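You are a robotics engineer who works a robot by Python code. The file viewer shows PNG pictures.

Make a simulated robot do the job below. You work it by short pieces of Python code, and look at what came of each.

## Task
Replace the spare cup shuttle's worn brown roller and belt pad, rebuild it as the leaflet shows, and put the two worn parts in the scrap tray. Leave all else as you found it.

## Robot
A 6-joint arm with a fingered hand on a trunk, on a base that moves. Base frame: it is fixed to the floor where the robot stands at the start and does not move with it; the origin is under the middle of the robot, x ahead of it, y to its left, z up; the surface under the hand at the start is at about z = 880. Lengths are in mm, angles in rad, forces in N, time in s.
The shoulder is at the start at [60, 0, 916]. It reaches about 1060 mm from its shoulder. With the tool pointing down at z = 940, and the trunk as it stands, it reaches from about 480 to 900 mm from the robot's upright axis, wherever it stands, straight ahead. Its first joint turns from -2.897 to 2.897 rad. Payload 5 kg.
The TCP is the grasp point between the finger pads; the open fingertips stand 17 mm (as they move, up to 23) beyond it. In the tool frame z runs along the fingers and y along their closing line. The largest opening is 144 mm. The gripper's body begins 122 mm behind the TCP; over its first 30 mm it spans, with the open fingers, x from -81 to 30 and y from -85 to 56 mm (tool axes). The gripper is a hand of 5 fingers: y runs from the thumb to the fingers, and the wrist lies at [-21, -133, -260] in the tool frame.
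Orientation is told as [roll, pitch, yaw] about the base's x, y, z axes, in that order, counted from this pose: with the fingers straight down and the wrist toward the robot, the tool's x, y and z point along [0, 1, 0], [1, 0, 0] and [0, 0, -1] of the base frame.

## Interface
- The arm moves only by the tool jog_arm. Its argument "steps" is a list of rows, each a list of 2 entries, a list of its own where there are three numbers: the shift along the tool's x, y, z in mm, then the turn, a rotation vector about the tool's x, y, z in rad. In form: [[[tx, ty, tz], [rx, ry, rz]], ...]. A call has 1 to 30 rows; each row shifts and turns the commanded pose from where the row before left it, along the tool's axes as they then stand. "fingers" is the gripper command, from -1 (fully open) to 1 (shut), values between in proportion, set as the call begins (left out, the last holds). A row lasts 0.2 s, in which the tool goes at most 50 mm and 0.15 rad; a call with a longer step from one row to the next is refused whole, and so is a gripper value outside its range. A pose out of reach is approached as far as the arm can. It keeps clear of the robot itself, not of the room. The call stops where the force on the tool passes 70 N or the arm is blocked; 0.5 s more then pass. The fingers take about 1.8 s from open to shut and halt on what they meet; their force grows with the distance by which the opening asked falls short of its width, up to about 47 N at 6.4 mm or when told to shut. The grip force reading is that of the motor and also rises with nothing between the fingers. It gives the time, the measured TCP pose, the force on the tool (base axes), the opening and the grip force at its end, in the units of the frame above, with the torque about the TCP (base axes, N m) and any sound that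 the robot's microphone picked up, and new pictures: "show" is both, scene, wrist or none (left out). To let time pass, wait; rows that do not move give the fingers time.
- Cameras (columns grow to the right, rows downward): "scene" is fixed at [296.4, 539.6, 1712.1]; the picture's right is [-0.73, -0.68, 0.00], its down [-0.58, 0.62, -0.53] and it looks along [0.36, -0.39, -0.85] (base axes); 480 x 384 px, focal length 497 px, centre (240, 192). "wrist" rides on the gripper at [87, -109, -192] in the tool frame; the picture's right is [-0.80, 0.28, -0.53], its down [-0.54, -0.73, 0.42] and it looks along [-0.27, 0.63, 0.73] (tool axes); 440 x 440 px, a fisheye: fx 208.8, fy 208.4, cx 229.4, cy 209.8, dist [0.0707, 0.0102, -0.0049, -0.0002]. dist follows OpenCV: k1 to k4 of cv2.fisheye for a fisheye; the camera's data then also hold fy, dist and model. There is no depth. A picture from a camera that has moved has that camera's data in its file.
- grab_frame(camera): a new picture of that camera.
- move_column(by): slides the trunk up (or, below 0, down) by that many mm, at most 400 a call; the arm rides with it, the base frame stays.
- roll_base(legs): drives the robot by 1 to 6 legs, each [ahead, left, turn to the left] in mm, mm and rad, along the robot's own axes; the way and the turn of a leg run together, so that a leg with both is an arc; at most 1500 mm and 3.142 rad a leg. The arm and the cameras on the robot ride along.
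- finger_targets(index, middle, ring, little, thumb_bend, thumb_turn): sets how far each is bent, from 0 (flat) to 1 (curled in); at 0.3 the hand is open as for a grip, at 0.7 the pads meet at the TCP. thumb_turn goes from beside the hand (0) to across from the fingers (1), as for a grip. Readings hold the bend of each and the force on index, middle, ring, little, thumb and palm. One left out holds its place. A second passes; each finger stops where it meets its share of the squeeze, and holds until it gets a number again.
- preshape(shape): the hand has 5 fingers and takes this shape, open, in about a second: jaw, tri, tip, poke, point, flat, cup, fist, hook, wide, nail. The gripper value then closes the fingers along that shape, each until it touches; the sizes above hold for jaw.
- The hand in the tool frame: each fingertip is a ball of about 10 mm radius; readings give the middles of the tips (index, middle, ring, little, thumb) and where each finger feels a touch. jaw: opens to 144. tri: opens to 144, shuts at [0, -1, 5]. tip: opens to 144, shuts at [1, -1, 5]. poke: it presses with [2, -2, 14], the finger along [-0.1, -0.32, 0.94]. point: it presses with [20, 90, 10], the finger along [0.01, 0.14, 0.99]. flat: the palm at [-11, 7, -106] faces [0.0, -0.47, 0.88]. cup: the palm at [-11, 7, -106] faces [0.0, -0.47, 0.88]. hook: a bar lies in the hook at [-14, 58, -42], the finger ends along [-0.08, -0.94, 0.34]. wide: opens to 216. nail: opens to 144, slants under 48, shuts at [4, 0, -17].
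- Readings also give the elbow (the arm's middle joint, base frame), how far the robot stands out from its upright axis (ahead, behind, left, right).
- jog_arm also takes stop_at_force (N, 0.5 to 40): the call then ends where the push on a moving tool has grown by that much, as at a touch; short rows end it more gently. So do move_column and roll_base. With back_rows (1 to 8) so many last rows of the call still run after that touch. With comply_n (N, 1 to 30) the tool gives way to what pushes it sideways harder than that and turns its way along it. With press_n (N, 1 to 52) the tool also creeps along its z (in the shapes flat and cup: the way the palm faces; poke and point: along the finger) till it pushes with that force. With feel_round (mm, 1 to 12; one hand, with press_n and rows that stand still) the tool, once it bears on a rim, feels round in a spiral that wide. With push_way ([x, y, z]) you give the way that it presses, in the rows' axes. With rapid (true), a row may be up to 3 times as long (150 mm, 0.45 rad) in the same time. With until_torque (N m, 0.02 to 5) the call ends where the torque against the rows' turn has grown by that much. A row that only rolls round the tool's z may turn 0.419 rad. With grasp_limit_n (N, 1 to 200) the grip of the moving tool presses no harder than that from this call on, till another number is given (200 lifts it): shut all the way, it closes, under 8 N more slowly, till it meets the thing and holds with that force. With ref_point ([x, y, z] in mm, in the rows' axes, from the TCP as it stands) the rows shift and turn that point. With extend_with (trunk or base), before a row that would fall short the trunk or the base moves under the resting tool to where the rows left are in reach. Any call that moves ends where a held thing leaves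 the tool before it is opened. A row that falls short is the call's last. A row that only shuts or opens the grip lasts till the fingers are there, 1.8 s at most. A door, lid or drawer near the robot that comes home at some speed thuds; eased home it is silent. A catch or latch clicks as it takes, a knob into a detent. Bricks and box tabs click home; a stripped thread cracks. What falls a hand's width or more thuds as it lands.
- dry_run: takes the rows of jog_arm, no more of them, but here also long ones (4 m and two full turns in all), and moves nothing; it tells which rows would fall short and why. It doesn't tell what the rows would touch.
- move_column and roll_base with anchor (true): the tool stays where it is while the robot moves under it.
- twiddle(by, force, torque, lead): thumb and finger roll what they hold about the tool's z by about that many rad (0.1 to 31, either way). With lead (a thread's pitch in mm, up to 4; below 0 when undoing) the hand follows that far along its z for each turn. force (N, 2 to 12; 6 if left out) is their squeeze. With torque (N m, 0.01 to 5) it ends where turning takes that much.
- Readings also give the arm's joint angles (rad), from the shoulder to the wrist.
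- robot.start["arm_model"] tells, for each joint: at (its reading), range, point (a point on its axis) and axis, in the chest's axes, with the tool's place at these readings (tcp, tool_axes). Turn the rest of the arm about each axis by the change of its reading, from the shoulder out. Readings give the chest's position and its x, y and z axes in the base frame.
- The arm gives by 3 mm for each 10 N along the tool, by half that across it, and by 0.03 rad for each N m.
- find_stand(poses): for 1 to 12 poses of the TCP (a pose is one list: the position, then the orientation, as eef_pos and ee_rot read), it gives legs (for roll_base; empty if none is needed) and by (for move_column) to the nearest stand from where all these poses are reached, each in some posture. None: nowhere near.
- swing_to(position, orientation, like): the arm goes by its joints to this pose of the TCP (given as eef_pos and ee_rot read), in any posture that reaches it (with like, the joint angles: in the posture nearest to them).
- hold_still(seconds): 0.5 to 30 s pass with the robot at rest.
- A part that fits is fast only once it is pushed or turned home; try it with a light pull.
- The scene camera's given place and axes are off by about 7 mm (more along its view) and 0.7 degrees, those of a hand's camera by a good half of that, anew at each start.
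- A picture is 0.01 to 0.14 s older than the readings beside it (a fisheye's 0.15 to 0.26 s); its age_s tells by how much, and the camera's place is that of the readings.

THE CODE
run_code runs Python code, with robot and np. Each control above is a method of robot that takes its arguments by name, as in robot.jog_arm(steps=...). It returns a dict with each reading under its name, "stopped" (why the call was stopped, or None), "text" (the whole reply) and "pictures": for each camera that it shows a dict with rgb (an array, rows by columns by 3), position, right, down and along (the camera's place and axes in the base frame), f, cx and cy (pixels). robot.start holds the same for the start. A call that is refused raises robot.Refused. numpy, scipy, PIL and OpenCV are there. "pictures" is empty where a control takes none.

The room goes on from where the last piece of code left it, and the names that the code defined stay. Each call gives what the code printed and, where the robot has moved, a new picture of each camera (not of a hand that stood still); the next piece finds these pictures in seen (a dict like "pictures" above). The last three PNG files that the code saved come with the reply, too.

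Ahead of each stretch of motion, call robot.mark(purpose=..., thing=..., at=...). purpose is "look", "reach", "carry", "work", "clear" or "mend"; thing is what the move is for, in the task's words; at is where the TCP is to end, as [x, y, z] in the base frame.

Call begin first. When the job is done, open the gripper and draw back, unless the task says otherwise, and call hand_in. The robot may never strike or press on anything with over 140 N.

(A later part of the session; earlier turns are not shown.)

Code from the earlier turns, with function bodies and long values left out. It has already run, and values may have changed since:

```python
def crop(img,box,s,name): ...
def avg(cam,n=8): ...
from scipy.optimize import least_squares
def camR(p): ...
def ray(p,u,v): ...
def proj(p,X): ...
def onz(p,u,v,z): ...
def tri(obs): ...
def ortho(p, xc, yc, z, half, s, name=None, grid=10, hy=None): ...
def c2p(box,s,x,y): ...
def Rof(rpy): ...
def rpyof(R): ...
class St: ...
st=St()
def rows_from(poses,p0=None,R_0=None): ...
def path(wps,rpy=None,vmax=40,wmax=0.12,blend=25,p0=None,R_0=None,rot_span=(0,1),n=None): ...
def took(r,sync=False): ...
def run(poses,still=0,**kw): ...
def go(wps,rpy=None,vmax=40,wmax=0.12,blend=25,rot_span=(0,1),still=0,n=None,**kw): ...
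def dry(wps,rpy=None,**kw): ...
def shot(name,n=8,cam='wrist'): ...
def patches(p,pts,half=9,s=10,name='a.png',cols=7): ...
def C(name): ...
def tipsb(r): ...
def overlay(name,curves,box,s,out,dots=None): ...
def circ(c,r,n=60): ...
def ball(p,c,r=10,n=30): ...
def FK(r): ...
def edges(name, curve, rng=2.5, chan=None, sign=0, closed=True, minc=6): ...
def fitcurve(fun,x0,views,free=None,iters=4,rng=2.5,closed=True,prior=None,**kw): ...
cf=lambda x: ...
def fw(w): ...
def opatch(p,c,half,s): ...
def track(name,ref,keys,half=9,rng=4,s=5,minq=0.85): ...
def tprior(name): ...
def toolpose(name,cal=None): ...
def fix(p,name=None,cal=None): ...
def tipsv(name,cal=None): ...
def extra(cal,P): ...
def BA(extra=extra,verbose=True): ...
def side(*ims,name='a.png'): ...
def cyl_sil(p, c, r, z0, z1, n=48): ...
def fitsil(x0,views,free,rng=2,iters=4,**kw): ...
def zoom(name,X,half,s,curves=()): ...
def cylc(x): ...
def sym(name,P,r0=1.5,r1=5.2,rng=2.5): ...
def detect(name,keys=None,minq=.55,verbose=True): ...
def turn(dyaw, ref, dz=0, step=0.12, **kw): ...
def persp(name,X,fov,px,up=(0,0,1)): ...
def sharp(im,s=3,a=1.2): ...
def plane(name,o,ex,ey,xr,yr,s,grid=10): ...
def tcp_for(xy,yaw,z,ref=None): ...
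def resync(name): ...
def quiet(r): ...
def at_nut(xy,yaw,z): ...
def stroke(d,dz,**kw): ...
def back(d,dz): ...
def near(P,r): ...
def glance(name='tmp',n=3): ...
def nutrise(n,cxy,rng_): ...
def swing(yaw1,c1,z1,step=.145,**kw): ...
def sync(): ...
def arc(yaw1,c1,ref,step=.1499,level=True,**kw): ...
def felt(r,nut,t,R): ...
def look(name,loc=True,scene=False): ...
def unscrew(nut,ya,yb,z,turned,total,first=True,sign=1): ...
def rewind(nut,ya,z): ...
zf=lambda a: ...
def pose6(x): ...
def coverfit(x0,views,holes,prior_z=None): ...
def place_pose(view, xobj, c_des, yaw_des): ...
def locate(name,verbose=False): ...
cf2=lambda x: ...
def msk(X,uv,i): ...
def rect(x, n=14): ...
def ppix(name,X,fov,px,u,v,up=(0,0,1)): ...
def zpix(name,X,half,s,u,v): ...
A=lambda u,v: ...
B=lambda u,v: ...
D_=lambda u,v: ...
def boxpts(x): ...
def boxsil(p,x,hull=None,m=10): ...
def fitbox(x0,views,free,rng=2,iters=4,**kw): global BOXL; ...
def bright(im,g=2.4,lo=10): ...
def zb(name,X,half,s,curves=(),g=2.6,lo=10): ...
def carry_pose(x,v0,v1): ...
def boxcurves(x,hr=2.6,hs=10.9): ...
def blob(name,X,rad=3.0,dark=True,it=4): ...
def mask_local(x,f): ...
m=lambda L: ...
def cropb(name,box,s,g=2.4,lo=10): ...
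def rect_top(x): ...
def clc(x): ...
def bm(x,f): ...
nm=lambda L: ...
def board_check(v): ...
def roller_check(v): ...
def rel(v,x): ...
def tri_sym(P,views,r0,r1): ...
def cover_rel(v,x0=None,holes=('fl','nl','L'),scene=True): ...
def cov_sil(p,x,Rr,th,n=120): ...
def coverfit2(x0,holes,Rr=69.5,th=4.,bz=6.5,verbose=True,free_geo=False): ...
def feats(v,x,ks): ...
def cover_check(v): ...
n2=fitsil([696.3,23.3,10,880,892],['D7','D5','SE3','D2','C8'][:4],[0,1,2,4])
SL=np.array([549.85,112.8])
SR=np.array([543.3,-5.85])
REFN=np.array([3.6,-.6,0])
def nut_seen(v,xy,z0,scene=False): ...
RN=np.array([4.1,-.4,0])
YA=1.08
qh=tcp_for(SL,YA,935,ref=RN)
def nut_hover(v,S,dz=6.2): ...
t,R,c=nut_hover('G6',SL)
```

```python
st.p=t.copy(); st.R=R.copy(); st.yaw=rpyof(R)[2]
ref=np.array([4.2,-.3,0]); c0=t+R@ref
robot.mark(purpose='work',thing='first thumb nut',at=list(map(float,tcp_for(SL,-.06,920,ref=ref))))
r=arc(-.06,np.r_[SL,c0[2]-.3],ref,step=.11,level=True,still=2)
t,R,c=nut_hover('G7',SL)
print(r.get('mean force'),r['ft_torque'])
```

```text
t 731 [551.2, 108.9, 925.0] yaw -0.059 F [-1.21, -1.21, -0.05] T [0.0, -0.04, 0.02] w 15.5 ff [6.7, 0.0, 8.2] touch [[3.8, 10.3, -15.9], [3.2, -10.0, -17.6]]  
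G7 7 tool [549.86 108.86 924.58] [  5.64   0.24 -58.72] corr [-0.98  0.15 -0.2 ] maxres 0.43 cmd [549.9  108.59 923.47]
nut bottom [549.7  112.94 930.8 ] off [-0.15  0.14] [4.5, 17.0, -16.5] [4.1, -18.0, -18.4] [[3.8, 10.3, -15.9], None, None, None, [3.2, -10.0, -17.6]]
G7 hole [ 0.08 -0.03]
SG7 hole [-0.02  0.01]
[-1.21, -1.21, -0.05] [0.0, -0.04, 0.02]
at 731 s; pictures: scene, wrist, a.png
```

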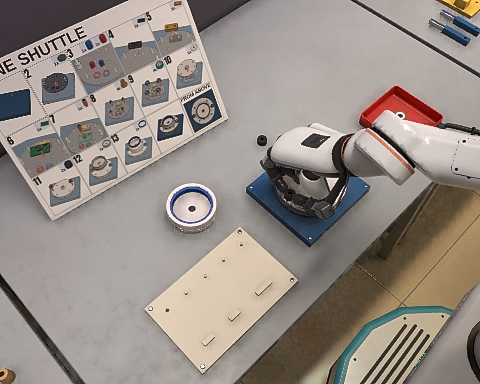

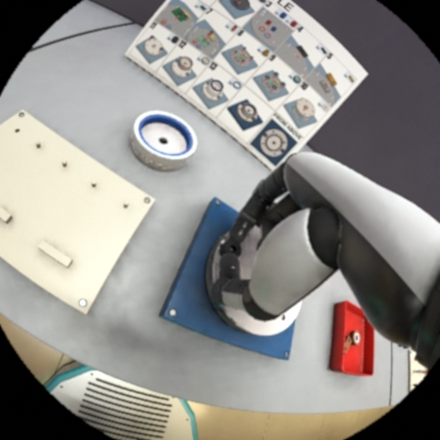

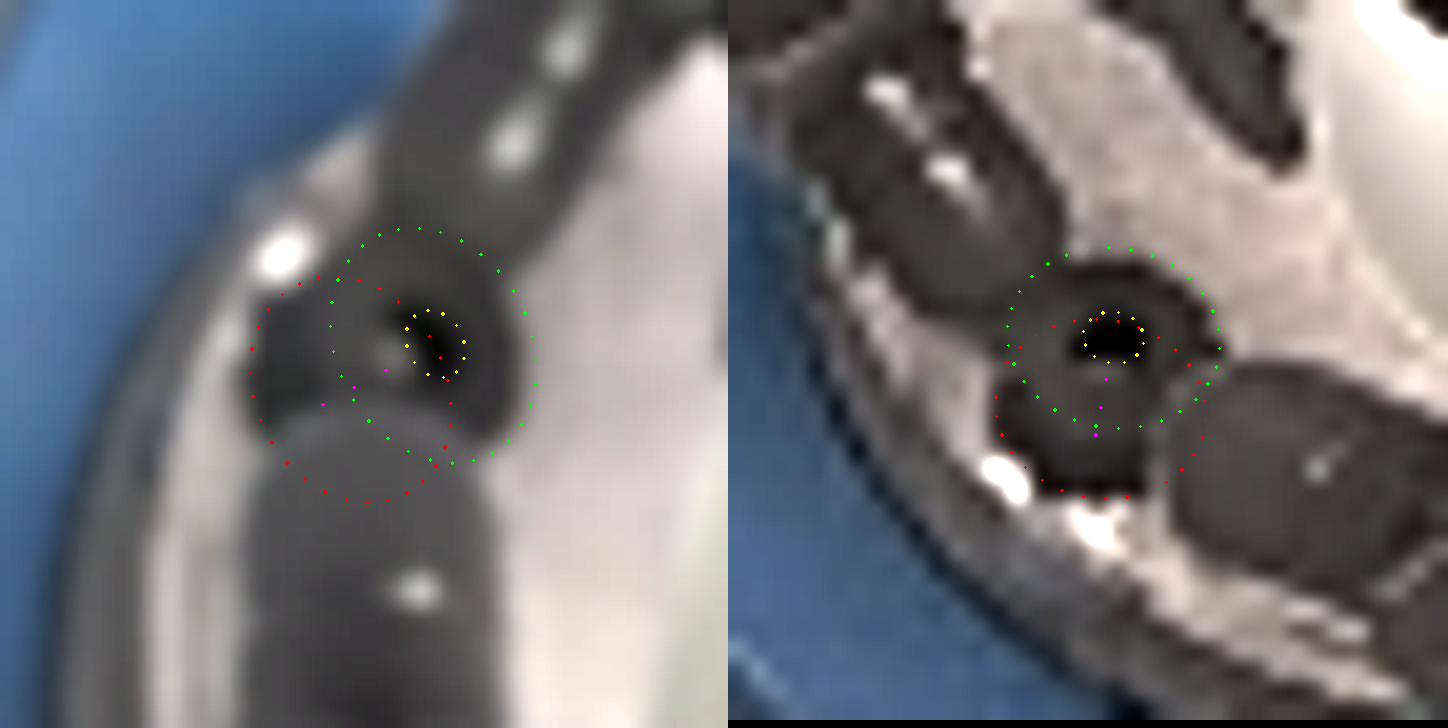

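```python
st.p=t.copy(); st.R=R.copy()
r=go([t+[-.2,-.2,-1.2]],n=1)
r=took(robot.twiddle(by=6.3,force=8,torque=0.1,lead=1.0),sync=True)
print([x for x in r['text'].split('\n') if 'roll' in x or 'stopp' in x or 'strok' in x])
t,R,c=nut_hover('G8',SL)
```

```text
t 732 [549.8, 108.4, 924.4] yaw -0.059 F [0.0, -0.3, 1.4] T [0.01, -0.03, 0.01] w 15.6 ff [7.6, 0.1, 7.8] touch [[4.4, 10.3, -15.6], [3.9, -11.2, -18.5]]  
t 752 [549.7, 107.7, 922.2] yaw -0.059 F [-0.3, -0.2, 0.1] T [0.01, 0.0, 0.01] w 21.3 ff [0.0, 0.0, 0.1] touch []  
['fingers rolled: 6.318', 'strokes: 10']
G8 6 tool [549.56 108.69 921.45] [  3.49   1.52 -59.88] corr [-0.12  0.84 -0.28] maxres 0.36 cmd [549.7 107.7 922.2]
nut bottom [549.42 112.79 927.67] off [-0.43 -0.01] [7.9, 21.0, -15.2] [-0.8, -22.9, -17.9] None
G8 hole [ 0.7 -0.6]
SG8 hole [ 0.16 -1.09]
at 752 s; pictures: scene, wrist, a.png
```

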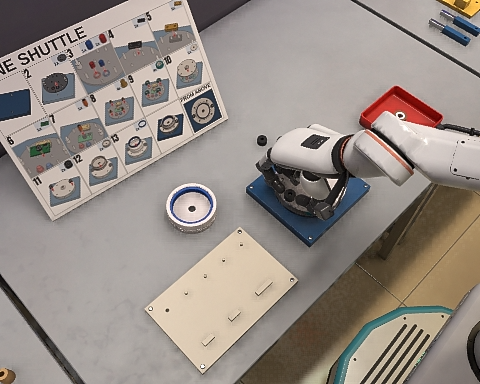

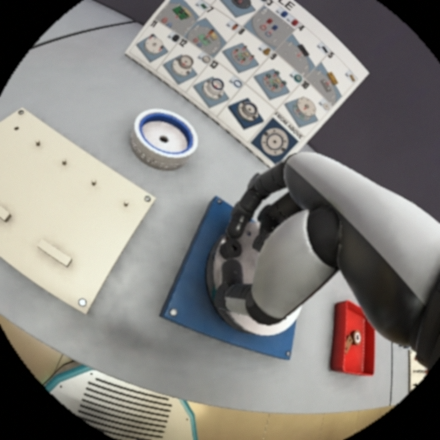

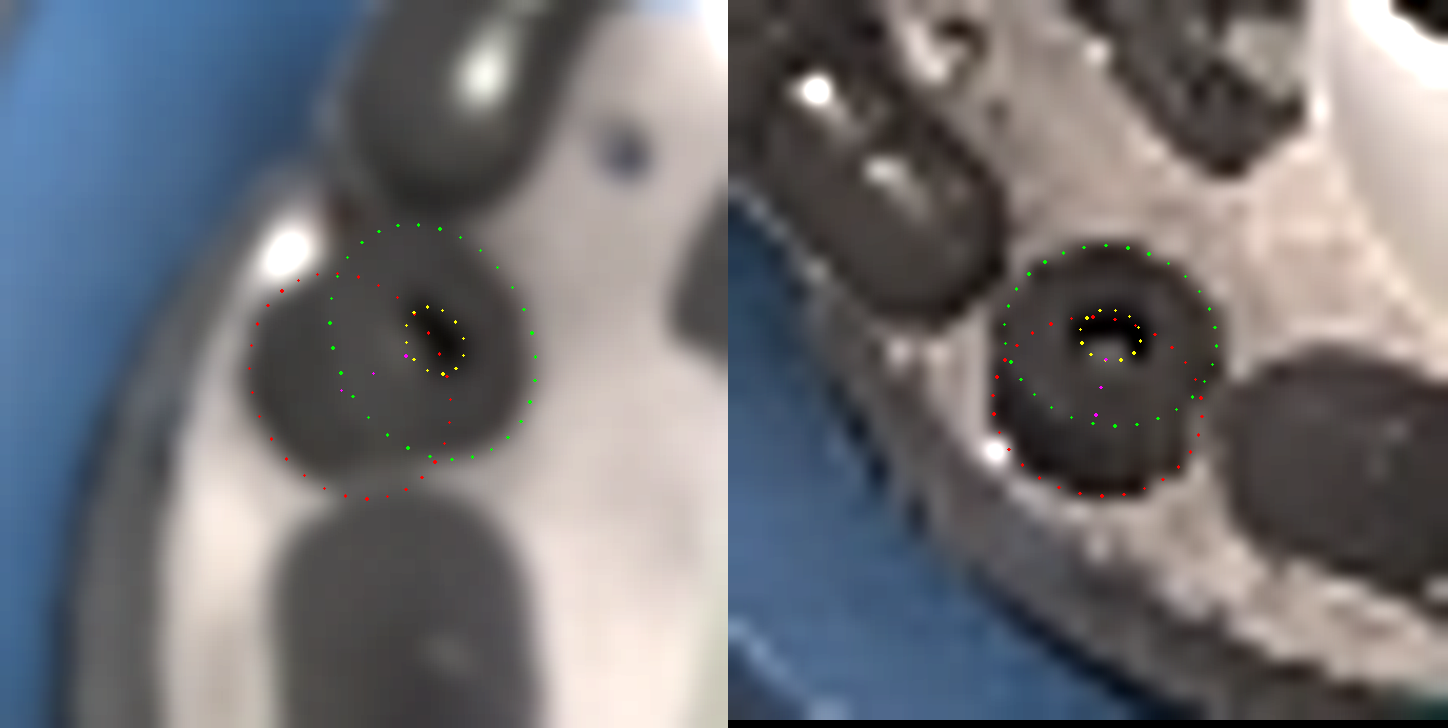

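```python
def nut_z(v,S,z0=927.,mask=None):
    p=C(v); z=z0
    for it in range(3):
        cv=cyl_sil(p,S,9.75,z,z+12.6); i,uv,n=edges(v,cv,1.5,minc=12)
        f=lambda y:((proj(p,cyl_sil(p,S,y[1],y[0],y[0]+12.6)[i])-uv)*n).sum(1)
        s=least_squares(f,[z,9.75],loss='cauchy',f_scale=.25); z=s.x[0]
    return round(z,2),round(s.x[1],2),len(i)
for v in ['S0','S1','S4','SWg','SWi','SG6','SG7','SG8','G6','G7','G8','W1','Wc','Wd']:
    try: print(v,nut_z(v,SL,929 if v[-2:] in('G6','G7') else 927),nut_z(v,SR) if 'G' not in v else '')
    except Exception as e: print(v,e)
side(*[zb(v,np.r_[SL,932],12,14,cylc(np.r_[SL,9.8,926,938.6]),g=1.5,lo=0) for v in ['S0','SWg','SG6','SG7','SG8']])
```

```text
S0 (np.float64(925.81), np.float64(10.05), 47) (np.float64(928.4), np.float64(8.54), 40)
S1 (np.float64(925.7), np.float64(10.09), 48) (np.float64(927.15), np.float64(9.18), 35)
S4 (np.float64(930.57), np.float64(8.69), 27) (np.float64(928.78), np.float64(9.19), 33)
SWg (np.float64(926.01), np.float64(10.01), 48) (np.float64(928.08), np.float64(8.3), 41)
SWi (np.float64(925.9), np.float64(10.22), 48) (np.float64(926.15), np.float64(9.92), 42)
SG6 (np.float64(929.95), np.float64(10.15), 45) 
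SG7 (np.float64(929.06), np.float64(10.08), 47) 
SG8 (np.float64(927.71), np.float64(10.29), 47) 
G6 (np.float64(929.97), np.float64(9.72), 32) 
G7 (np.float64(929.05), np.float64(9.8), 29) 
G8 (np.float64(927.21), np.float64(9.91), 36) 
W1 (np.float64(926.05), np.float64(9.9), 48) (np.float64(930.38), np.float64(8.06), 24)
Wc (np.float64(926.56), np.float64(9.8), 46) (np.float64(931.14), np.float64(10.51), 7)
Wd (np.float64(926.68), np.float64(9.87), 42) (np.float64(925.94), np.float64(7.41), 12)
at 752 s; pictures: a.png
```

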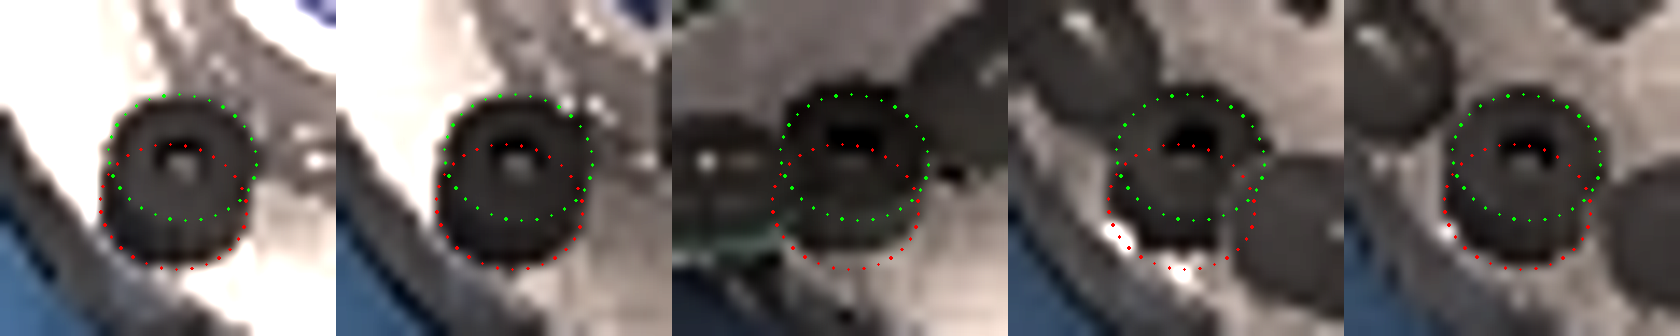

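```python
st.p=t.copy(); st.R=R.copy()
r=go([t+[.2,0,.7]],n=1)
r=took(robot.twiddle(by=18,force=10,torque=0.1,lead=0.1),sync=True)
print([x for x in r['text'].split('\n') if 'roll' in x or 'stopp' in x or 'strok' in x or 'heard' in x])
t,R,c=nut_hover('G9',SL)
print(nut_z('SG9',SL),nut_z('G9',SL))
```

```text
t 753 [550.4, 108.4, 923.1] yaw -0.059 F [0.3, -0.2, 0.1] T [0.01, 0.01, -0.02] w 24.6 ff [0.0, 0.1, 0.0] touch []  
t 806 [549.6, 106.6, 918.4] yaw -0.777 F [-1.11, -0.36, 1.64] T [0.04, -0.04, 0.05] w 24.5 ff [1.7, 0.0, 0.0] touch [[8.7, 14.0, -6.2]]  the twist at the wrist rose to the torque asked for
['fingers rolled: 12.671', 'strokes: 19', 'stopped: the twist at the wrist rose to the torque asked for']
G9 4 tool [550.04 107.31 919.08] [  13.18   -0.91 -778.03] corr [0.5  0.03 0.03] maxres 0.68 cmd [549.6 106.6 918.4]
nut bottom [552.57 110.45 925.34] off [ 2.72 -2.35] [3.6, 20.4, -16.8] [0.7, -25.6, -17.9] [[8.7, 14.0, -6.2], None, None, None, None]
G9 hole [ 0.89 -3.09]
SG9 hole [ 1.89 -5.93]
(np.float64(927.86), np.float64(10.53), 29) (np.float64(925.27), np.float64(9.73), 38)
at 806 s; pictures: scene, wrist, a.png
```

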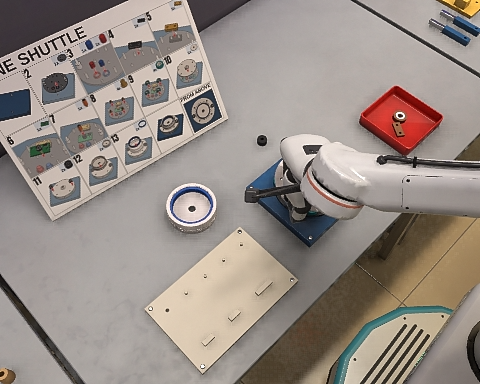

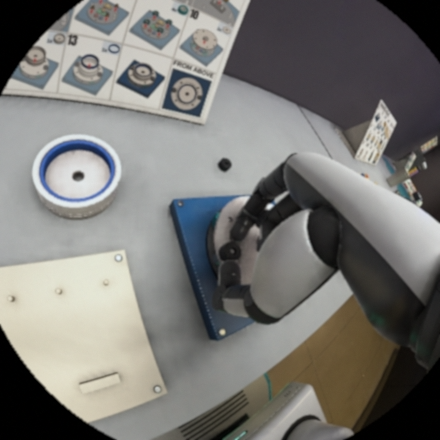

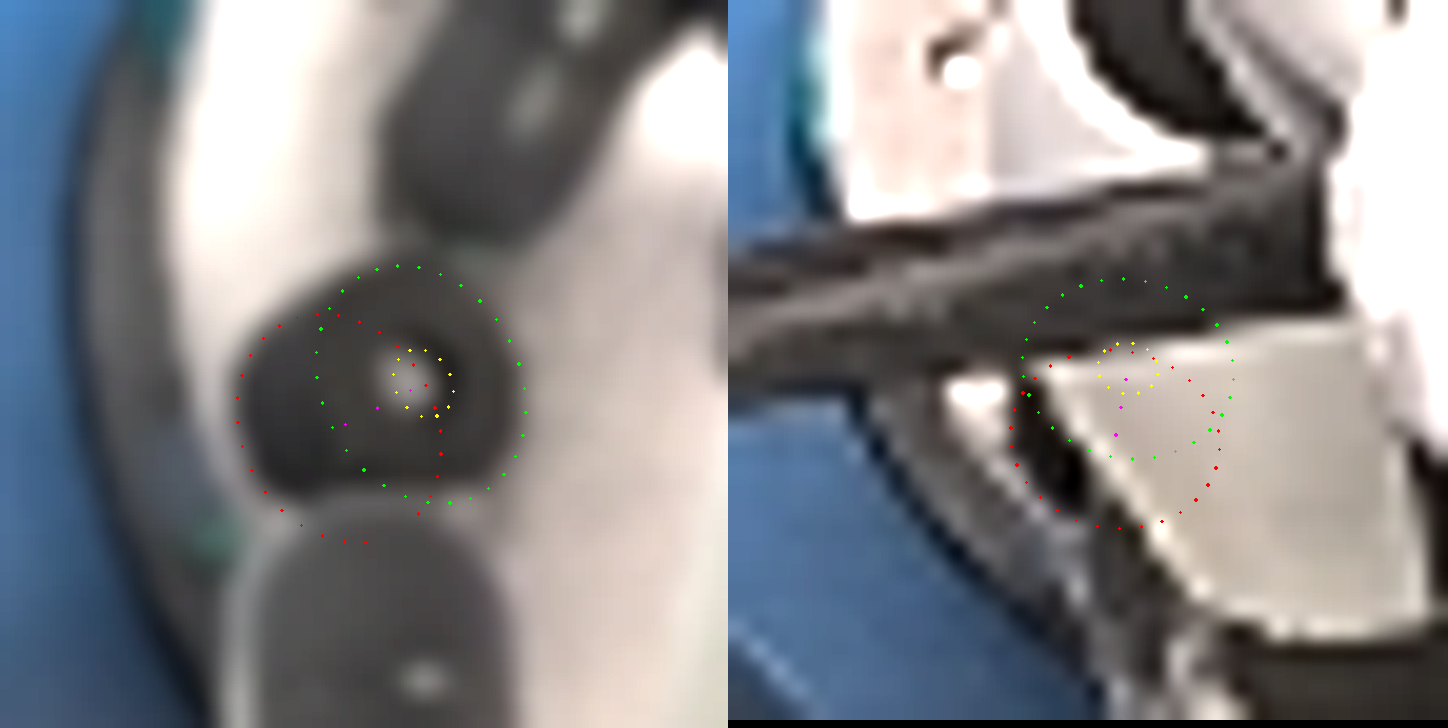

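```python
st.p=t.copy(); st.R=R.copy(); st.yaw=rpyof(R)[2]
def snug(S,ya,yb,z=921.6,tq=.1):
    r=run([(st.p+[0,0,z+.8-st.p[2]],st.R)],fingers=fw(30))
    r=arc(ya,np.r_[S,z],RN,step=.14,still=1)
    t,R=sync(); e=np.r_[S,z]-(t+R@RN); print('err',e)
    if np.linalg.norm(e[:2])>1.2 or abs(e[2])>1: r=go([st.p+.75*e],n=1,still=1)
    r=run([],still=2,fingers=1,grasp_limit_n=12)
    t,R=sync(); ref=felt(r,S,t,R); c=t+R@ref; y0=r['ee_rot'][2]; print('ref',ref,'c',c)
    r=arc(yb,c,ref,step=.06,level=False,until_torque=tq)
    print('turned',r['ee_rot'][2]-y0,r['fingertips'][0],r['fingertips'][4]); return r
r=snug(SL,.2,-1.0)
t,R,c=nut_hover('H1',SL)
print(nut_z('SH1',SL),nut_z('H1',SL))
```

```text
t 807 [549.4, 107.7, 923.4] yaw -0.776 F [-0.2, 0.5, 0.5] T [-0.03, 0.04, -0.01] w 30.2 ff [0.0, 0.1, 0.0] touch []  
t 810 [551.5, 106.8, 922.0] yaw 0.201 F [-0.2, -0.7, -0.1] T [-0.02, -0.01, 0.0] w 30.5 ff [0.0, 0.0, 0.0] touch []  
err [ 0.17  0.43 -0.89]
t 811 [551.6, 106.5, 921.6] yaw 0.2 F [0.46, 0.0, 0.14] T [0.02, -0.02, -0.01] w 14.4 ff [10.5, 0.1, 10.0] touch [[4.6, 9.0, -16.4], [4.1, -10.8, -17.0]]  
ref [ 4.53 -0.85  0.  ] c [549.14 112.29 921.94]
t 814 [547.7, 104.2, 922.2] yaw -0.411 F [-1.5, -3.0, 0.3] T [0.07, -0.04, 0.09] w 13.2 ff [9.4, 0.0, 11.3] touch [[5.6, 9.0, -16.3], [3.3, -11.1, -16.9]]  stopped in row 12: the torque grew by the amount asked; the commanded pose is now the measured one
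turned -0.611 [4.1, 15.9, -16.1] [1.8, -19.1, -17.3]
H1 5 tool [548.12 106.38 922.18] [   9.     -1.19 -411.12] corr [ 0.51  1.15 -0.11] maxres 0.35 cmd [547.7 104.2 922.2]
nut bottom [549.36 110.25 928.42] off [-0.49 -2.55] [4.1, 15.9, -16.1] [1.8, -19.1, -17.3] [[5.6, 9.0, -16.3], None, None, None, [3.3, -11.1, -16.9]]
H1 hole [-1.03 -0.68]
SH1 hole [ 0.77 -0.09]
(np.float64(925.79), np.float64(10.16), 37) (np.float64(925.03), np.float64(9.86), 31)
at 814 s; pictures: scene, wrist, a.png
```

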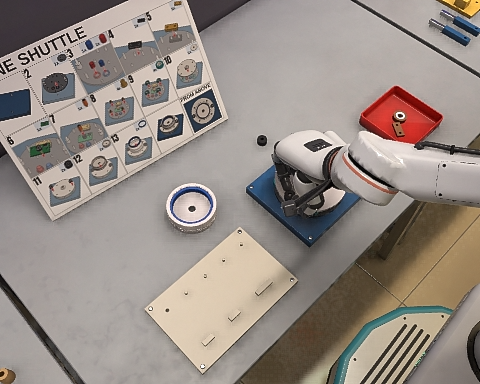

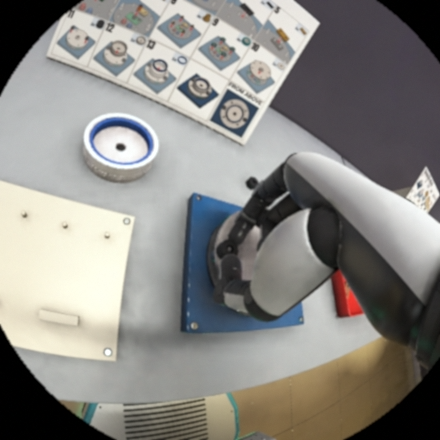

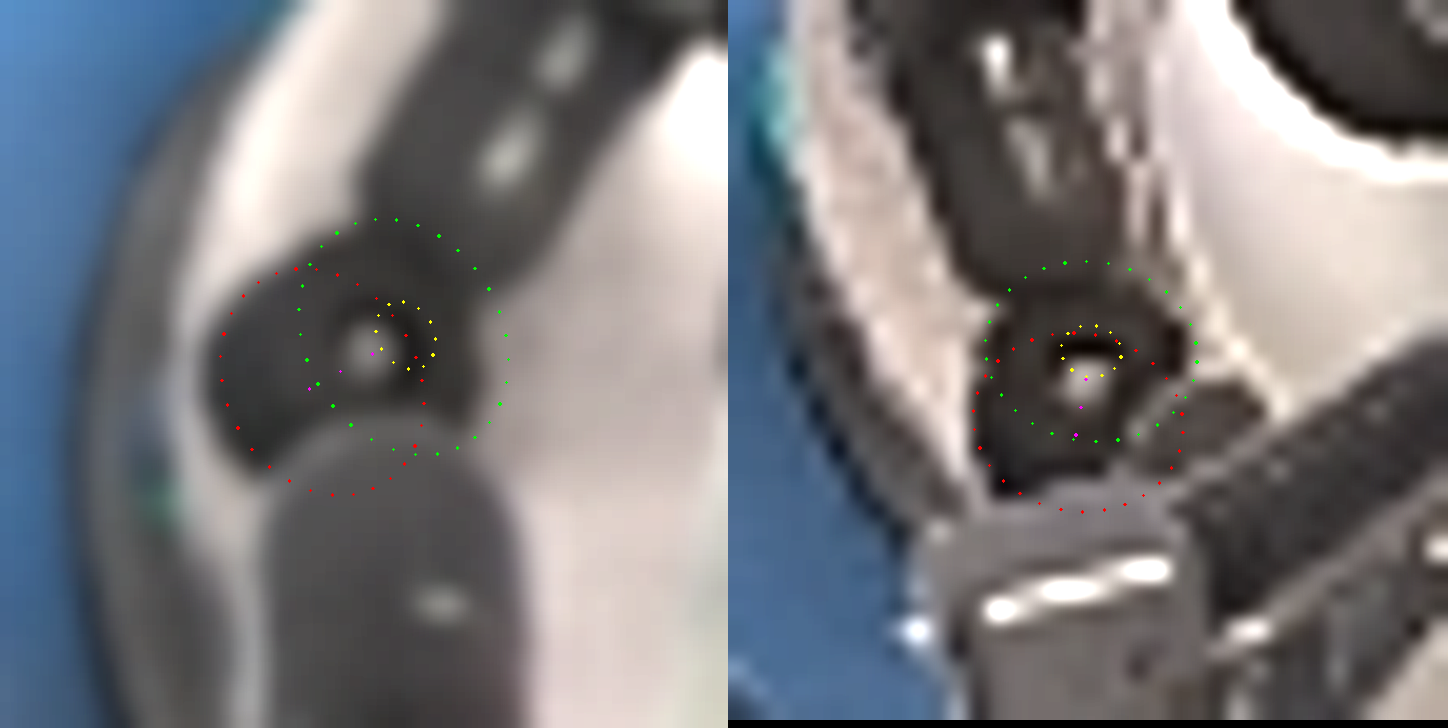

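```python
st.p=t.copy(); st.R=R.copy(); st.yaw=rpyof(R)[2]
robot.mark(purpose='clear',thing='first thumb nut',at=list(map(float,t+[0,0,30])))
r=run([],still=2,fingers=fw(30))
N2=n2[:2].copy(); Y2=.8; q=tcp_for(N2,Y2,890,ref=REFN)
robot.mark(purpose='reach',thing='second thumb nut',at=list(map(float,tcp_for(N2,Y2,874.3,ref=REFN))))
if max(r['finger forces'])<.6:
    r=go([np.r_[st.p[:2],955],np.r_[q[:2],950],q],rpy=[0,0,Y2],vmax=30,wmax=.14,blend=22,rot_span=(.12,.85),still=2)
    t,R,nxy,f=nut_seen('H2',N2,880,True)
    print(nut_z('SH2',SL),nut_z('H2',SL))
    side(zb('H2',np.r_[N2,886],45,8,cylc(f),g=1.3,lo=0),zb('SH2',np.r_[SL,932],18,20,cylc(np.r_[SL,9.8,926,938.6]),g=1.3,lo=0))
```

```text
t 816 [549.9, 107.9, 921.2] yaw -0.411 F [-0.24, -1.01, 0.04] T [0.0, 0.01, -0.02] w 31.5 ff [0.0, 0.0, 0.1] touch []  
t 820 [699.6, 21.7, 888.5] yaw 0.806 F [0.07, -0.17, -0.29] T [-0.02, 0.0, -0.04] w 31.5 ff [0.0, 0.0, 0.1] touch []  
H2 5 tool [699.11  22.47 888.24] [  1.72   4.71 805.87] corr [-0.75  0.66 -0.5 ] maxres 0.73 cmd [698.17  20.74 890.  ]
sil [695.15  23.44   9.5  880.   892.6 ] [45] mad 0.22
pinch [696.1   24.53 888.24] nut [695.27  23.11] 0.73 [695.15  23.44] [3.0, 25.3, -16.1] [1.9, -26.6, -18.2] None
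(np.float64(925.07), np.float64(10.02), 48) (np.float64(927.72), np.float64(9.89), 48)
at 820 s; pictures: scene, wrist, a.png
```

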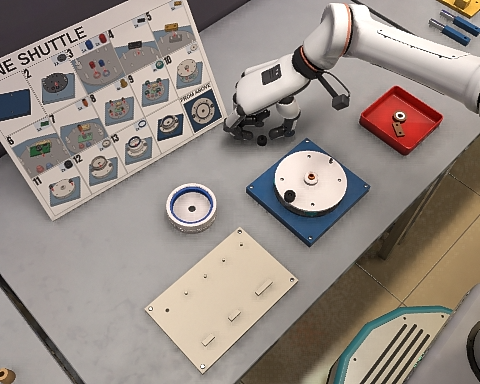

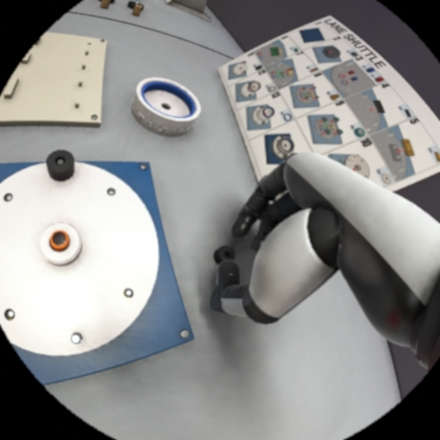

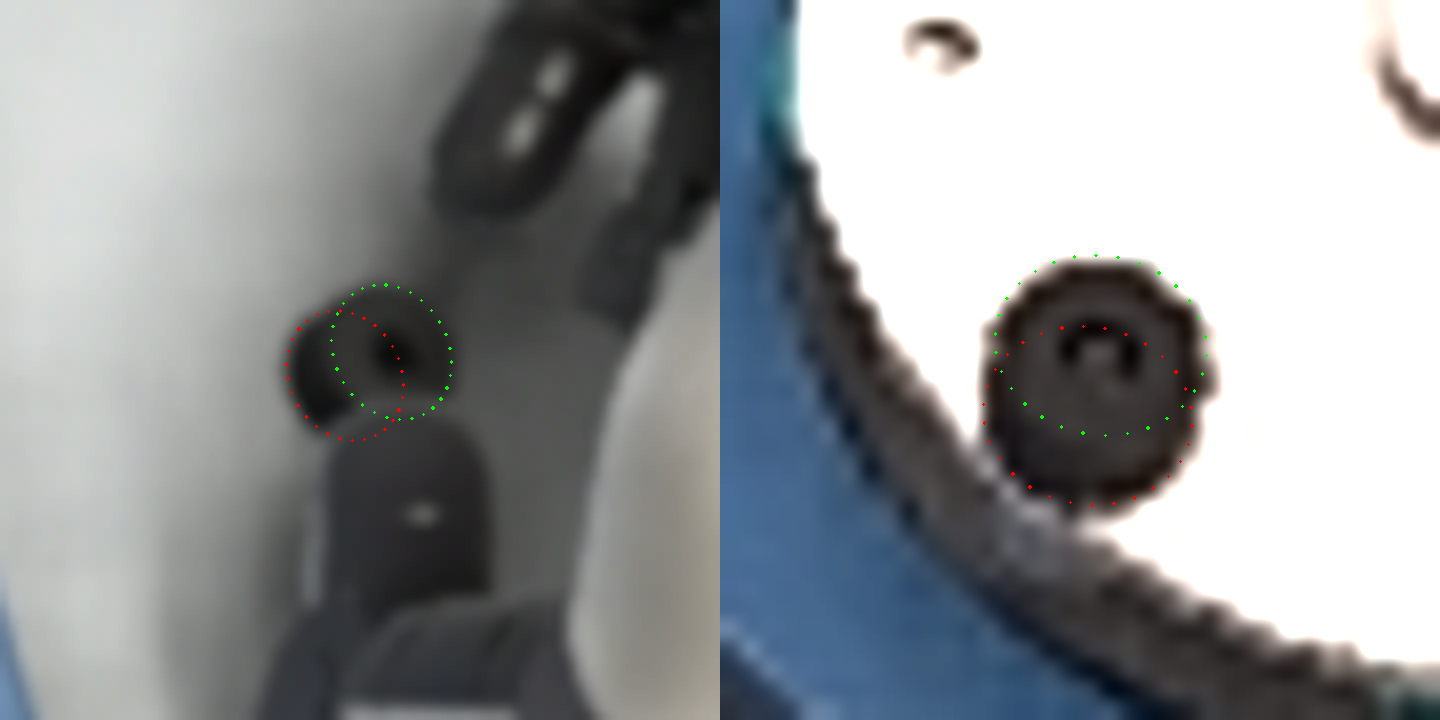

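```python
N2=np.array([695.2,23.2]); st.p=t.copy(); st.R=R.copy()
r=go([tcp_for(N2,Y2,874.9,ref=REFN)],rpy=[0,0,Y2],n=3,still=1)
t,R=sync(); e=np.r_[N2,874.4]-(t+R@REFN); print('err',e)
if np.linalg.norm(e[:2])>1.3 or e[2]<-1.3: 
    r=go([st.p+.7*e],n=1,still=1); t,R=sync(); e=np.r_[N2,874.4]-(t+R@REFN); print('err',e)
r=run([],still=2,fingers=1,grasp_limit_n=9)
t,R,nxy,f=nut_seen('H3',N2,880,True)
ims=[zb('H3',np.r_[N2,886],30,12,cylc(f),g=2,lo=0)]
P=np.r_[SR,0]
for v in ['H2','SH2']: ims.append(zoom(v,P+[0,0,930],10 if v[0]=='S' else 12,15 if v[0]=='S' else 12.5,[np.array([P+[0,0,z] for z in (926,931,936)]),circ(P+[0,0,926],3.3,12),circ(P+[0,0,936],2.2,10)]))
side(*ims)
print(tri_sym([546.5,53.6,941.],['H2','SH2'],2,5.5), fitsil([SL[0],SL[1],9.8,925.8,938.4],['H2','SH2','H3'],[0,1]))
```

```text
t 821 [699.6, 20.1, 876.2] yaw 0.795 F [0.0, -0.3, 0.8] T [0.02, -0.03, 0.03] w 31.5 ff [0.0, 0.0, 0.0] touch []  
err [-0.62 -0.06 -1.72]
t 821 [698.3, 20.1, 876.1] yaw 0.795 F [-0.3, 0.4, -0.4] T [-0.01, 0.01, 0.02] w 31.5 ff [0.1, 0.0, 0.1] touch []  
err [ 0.2  -0.66 -1.91]
t 823 [698.3, 20.0, 876.2] yaw 0.795 F [0.03, 0.16, 0.18] T [0.02, -0.02, -0.01] w 15.9 ff [6.8, 0.1, 6.8] touch [[5.1, 9.0, -16.0], [2.7, -11.9, -16.3]]  
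H3 4 tool [697.63  21.79 875.8 ] [  1.15  -3.3  795.13] corr [-0.55  0.9  -0.2 ] maxres 0.44 cmd [697.99  21.76 876.31]
sil [695.74  23.17   9.5  880.   892.6 ] [28] mad 0.40
pinch [694.64  23.89 875.8 ] nut [695.4   23.78] 0.60 [695.74  23.17] [3.2, 17.1, -16.4] [3.3, -20.8, -18.2] [[5.1, 9.0, -16.0], None, None, None, [2.7, -11.9, -16.3]]
sil [549.39 114.25   9.8  925.8  938.4 ] [48, 48, 48] mad 0.39
(array([546.02,  54.33, 941.41]), np.float64(0.36)) [549.39 114.25   9.8  925.8  938.4 ]
at 823 s; pictures: scene, wrist, a.png
```

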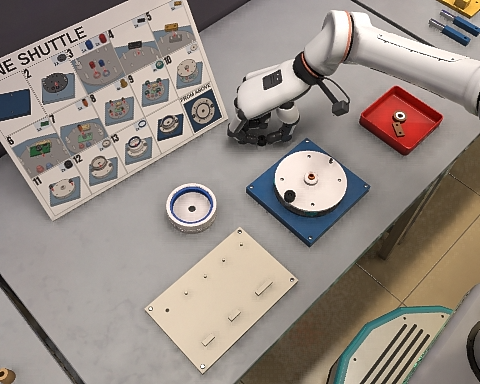

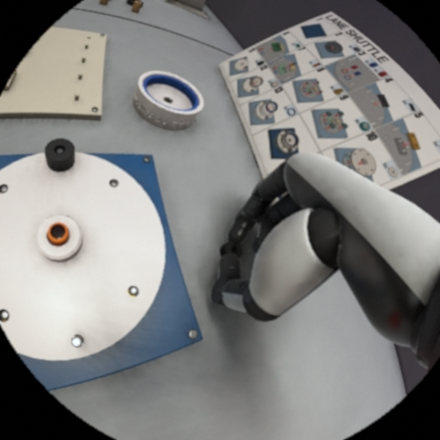

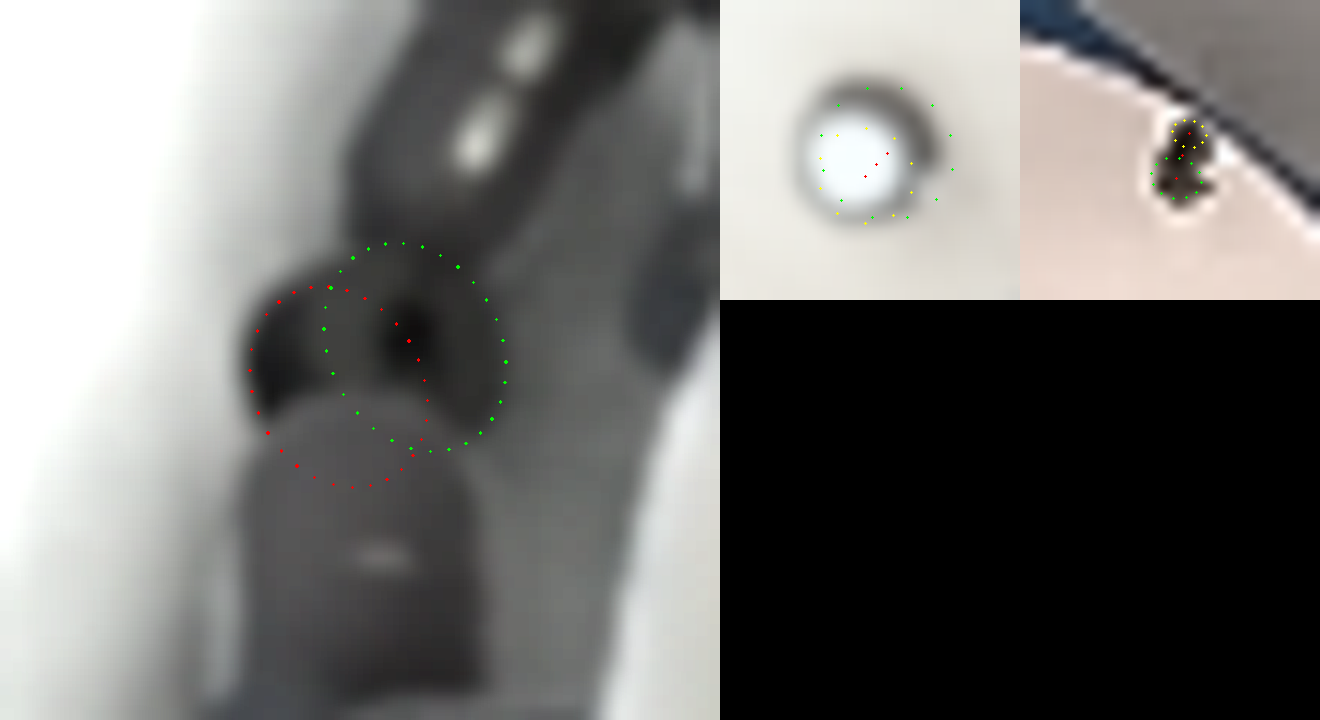

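```python
for v in ['H2','H3']: print(v,sym(v,np.r_[SR,935.],.5,4.,rng=2)[1:])
SR2=np.array([543.1,-5.1]); SL2=np.array([549.55,113.7])
st.p=t.copy(); st.R=R.copy()
RN=np.array([3.7,-1.4,0]); YA=.8
qh=tcp_for(SR2,YA,937,ref=RN)
robot.mark(purpose='carry',thing='second thumb nut',at=list(map(float,tcp_for(SR2,YA,925.5,ref=RN))))
r=go([np.r_[st.p[:2],957],np.r_[qh[:2],957],qh],rpy=[0,0,YA],vmax=28,blend=22,rot_span=(.2,.85),still=2)
t,R,c=nut_hover('H4',SR2,dz=4.2)
```

```text
H2 (np.float64(0.8631636500358582), array([-0.19,  0.82]))
H3 (np.float64(0.8274085521697998), array([-0.58,  0.83]))
t 826 [546.6, -7.8, 934.9] yaw 0.804 F [-0.07, 0.04, -0.82] T [0.01, 0.03, -0.02] w 16.0 ff [6.8, 0.0, 6.6] touch [[4.5, 10.8, -16.1], [2.8, -11.3, -17.0]]  
H4 6 tool [546.59  -7.13 936.43] [ -2.96  -1.72 803.25] corr [-0.26  0.24  0.84] maxres 1.25 cmd [546.73  -6.67 937.  ]
nut bottom [542.94  -5.57 940.62] off [-0.16 -0.47] [3.2, 17.1, -16.4] [3.3, -20.8, -18.2] [[4.5, 10.8, -16.1], None, None, None, [2.8, -11.3, -17.0]]
H4 hole [1.52 0.46]
SH4 hole [-0.06 -0.91]
at 826 s; pictures: scene, wrist, a.png
```

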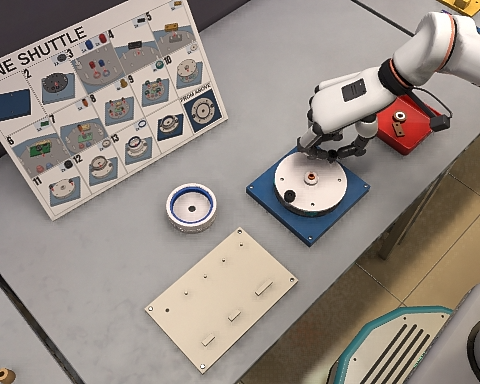

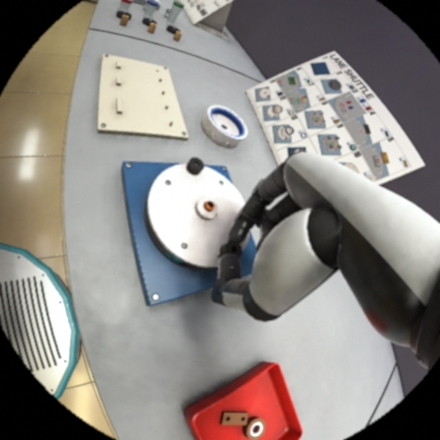

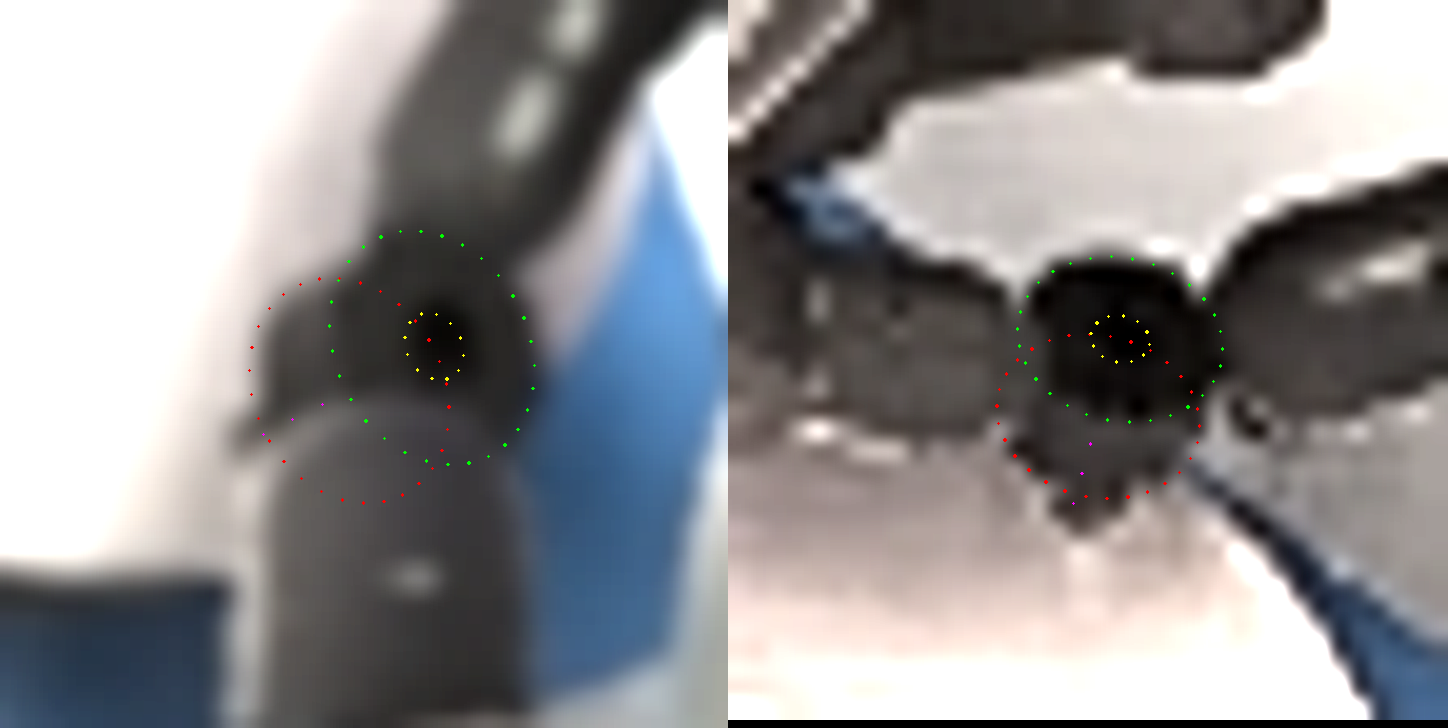

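```python
st.p=t.copy(); st.R=R.copy()
r=run([(t+[-.3,.4,-z],R) for z in (2,3.5,5,6.5,8,9.5,11,12.3)],still=2,stop_at_force=3.5)
t,R,c=nut_hover('H5',SR2,dz=4.2)
print(nut_z('SH5',SR2,c[2]),nut_z('H5',SR2,c[2]))
```

```text
t 828 [547.1, -8.5, 926.7] yaw 0.804 F [-1.8, -1.8, 0.7] T [0.03, 0.0, 0.02] w 15.9 ff [6.2, 0.0, 8.5] touch [[5.5, 8.9, -15.9], [2.9, -10.9, -17.4]]  stopped in row 9: the force on the tool changed by as much as was asked; the commanded pose now lies on the row's line, as far along as the tool got
H5 5 tool [546.24  -7.57 926.31] [ -4.19  -1.48 802.46] corr [-0.77  0.43 -0.28] maxres 0.88 cmd [547.1  -8.5 926.7]
nut bottom [542.59  -6.   930.49] off [-0.51 -0.9 ] [4.7, 16.4, -15.8] [3.3, -20.8, -18.2] [[5.5, 8.9, -15.9], None, None, None, [2.9, -10.9, -17.4]]
H5 hole [ 0.21 -0.18]
SH5 hole [ 0.33 -0.7 ]
(np.float64(930.53), np.float64(9.88), 47) (np.float64(930.88), np.float64(9.71), 28)
at 828 s; pictures: scene, wrist, a.png
```

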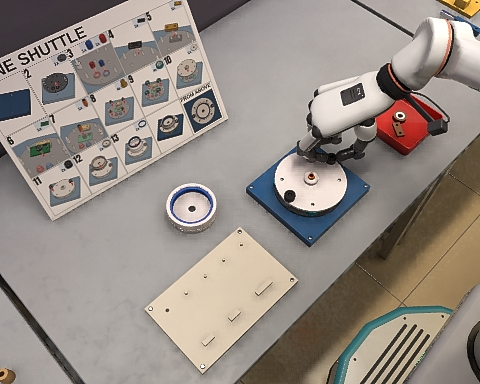

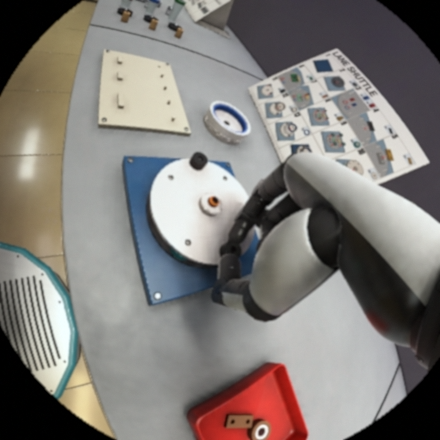

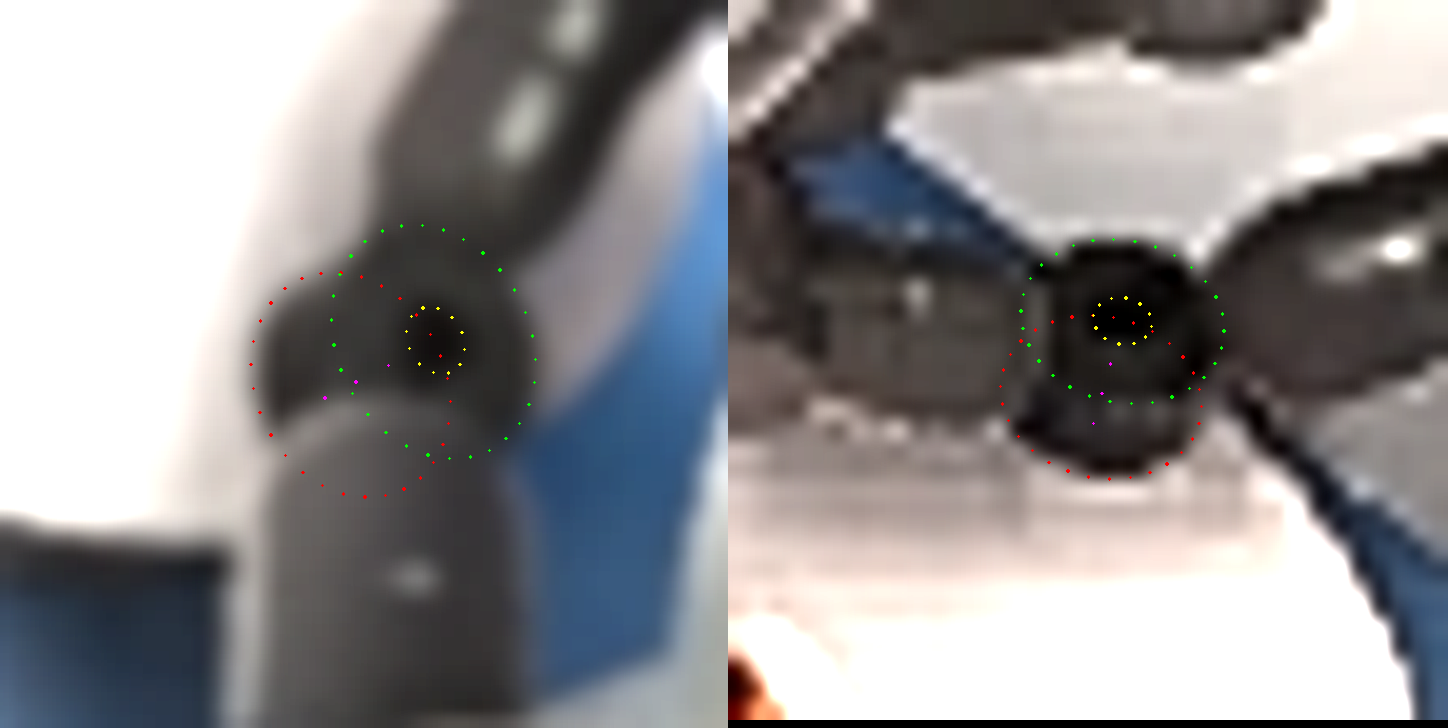

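```python
st.p=t.copy(); st.R=R.copy(); st.yaw=rpyof(R)[2]
ref=np.array([4.0,-1.1,0]); c0=t+R@ref
robot.mark(purpose='work',thing='second thumb nut',at=list(map(float,tcp_for(SR2,-.06,921.5,ref=ref))))
r=arc(-.06,c0+[-.2,-.2,-1.3],ref,step=.11,level=True,still=2)
t,R=sync(); print(t+R@ref, r.get('mean force'))
look('H6',scene=True); print(nut_z('SH6',SR2,929),nut_z('H6',SR2,929))
if np.linalg.norm(r.get('mean force',r['force']))<6 and r['gripper_width']>12:
    r=took(robot.twiddle(by=15,force=8,torque=0.1,lead=.6),sync=True)
    print([x for x in r['text'].split('\n') if 'roll' in x or 'stopp' in x or 'strok' in x or 'heard' in x])
    t,R,c=nut_hover('H7',SR2,dz=4.2)
    print(nut_z('SH7',SR2),nut_z('H7',SR2))
```

```text
t 830 [543.3, -8.8, 924.4] yaw -0.059 F [0.15, 1.28, 3.45] T [-0.05, 0.01, 0.02] w 16.1 ff [8.4, 0.1, 8.2] touch [[4.0, 10.0, -16.6], [2.9, -10.7, -18.7]]  
[542.36  -5.12 924.72] [0.15, 1.28, 3.45]
H6 4 tool [543.21  -9.27 924.82] [  4.07  -1.61 -59.35] corr [-0.08 -0.64  0.37] maxres 0.44 cmd [543.22  -9.17 924.71]
(np.float64(930.97), np.float64(9.78), 48) (np.float64(930.79), np.float64(9.81), 28)
t 870 [543.7, -9.9, 922.7] yaw -0.057 F [0.0, 0.0, -0.2] T [-0.01, 0.02, -0.01] w 21.7 ff [0.0, 0.0, 0.1] touch []  
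['fingers rolled: 14.957', 'strokes: 20']
H7 4 tool [542.46  -9.29 922.27] [  3.29   2.1  -56.3 ] corr [-0.04  0.48 -0.15] maxres 0.53 cmd [543.7  -9.9 922.7]
nut bottom [541.28  -5.53 926.49] off [-1.82 -0.43] [9.9, 21.1, -15.3] [-3.9, -21.8, -17.6] None
H7 hole [ 0.28 -3.46]
SH7 hole [ 0.35 -2.48]
(np.float64(927.2), np.float64(10.36), 47) (np.float64(926.78), np.float64(9.7), 42)
at 870 s; pictures: scene, wrist, a.png
```

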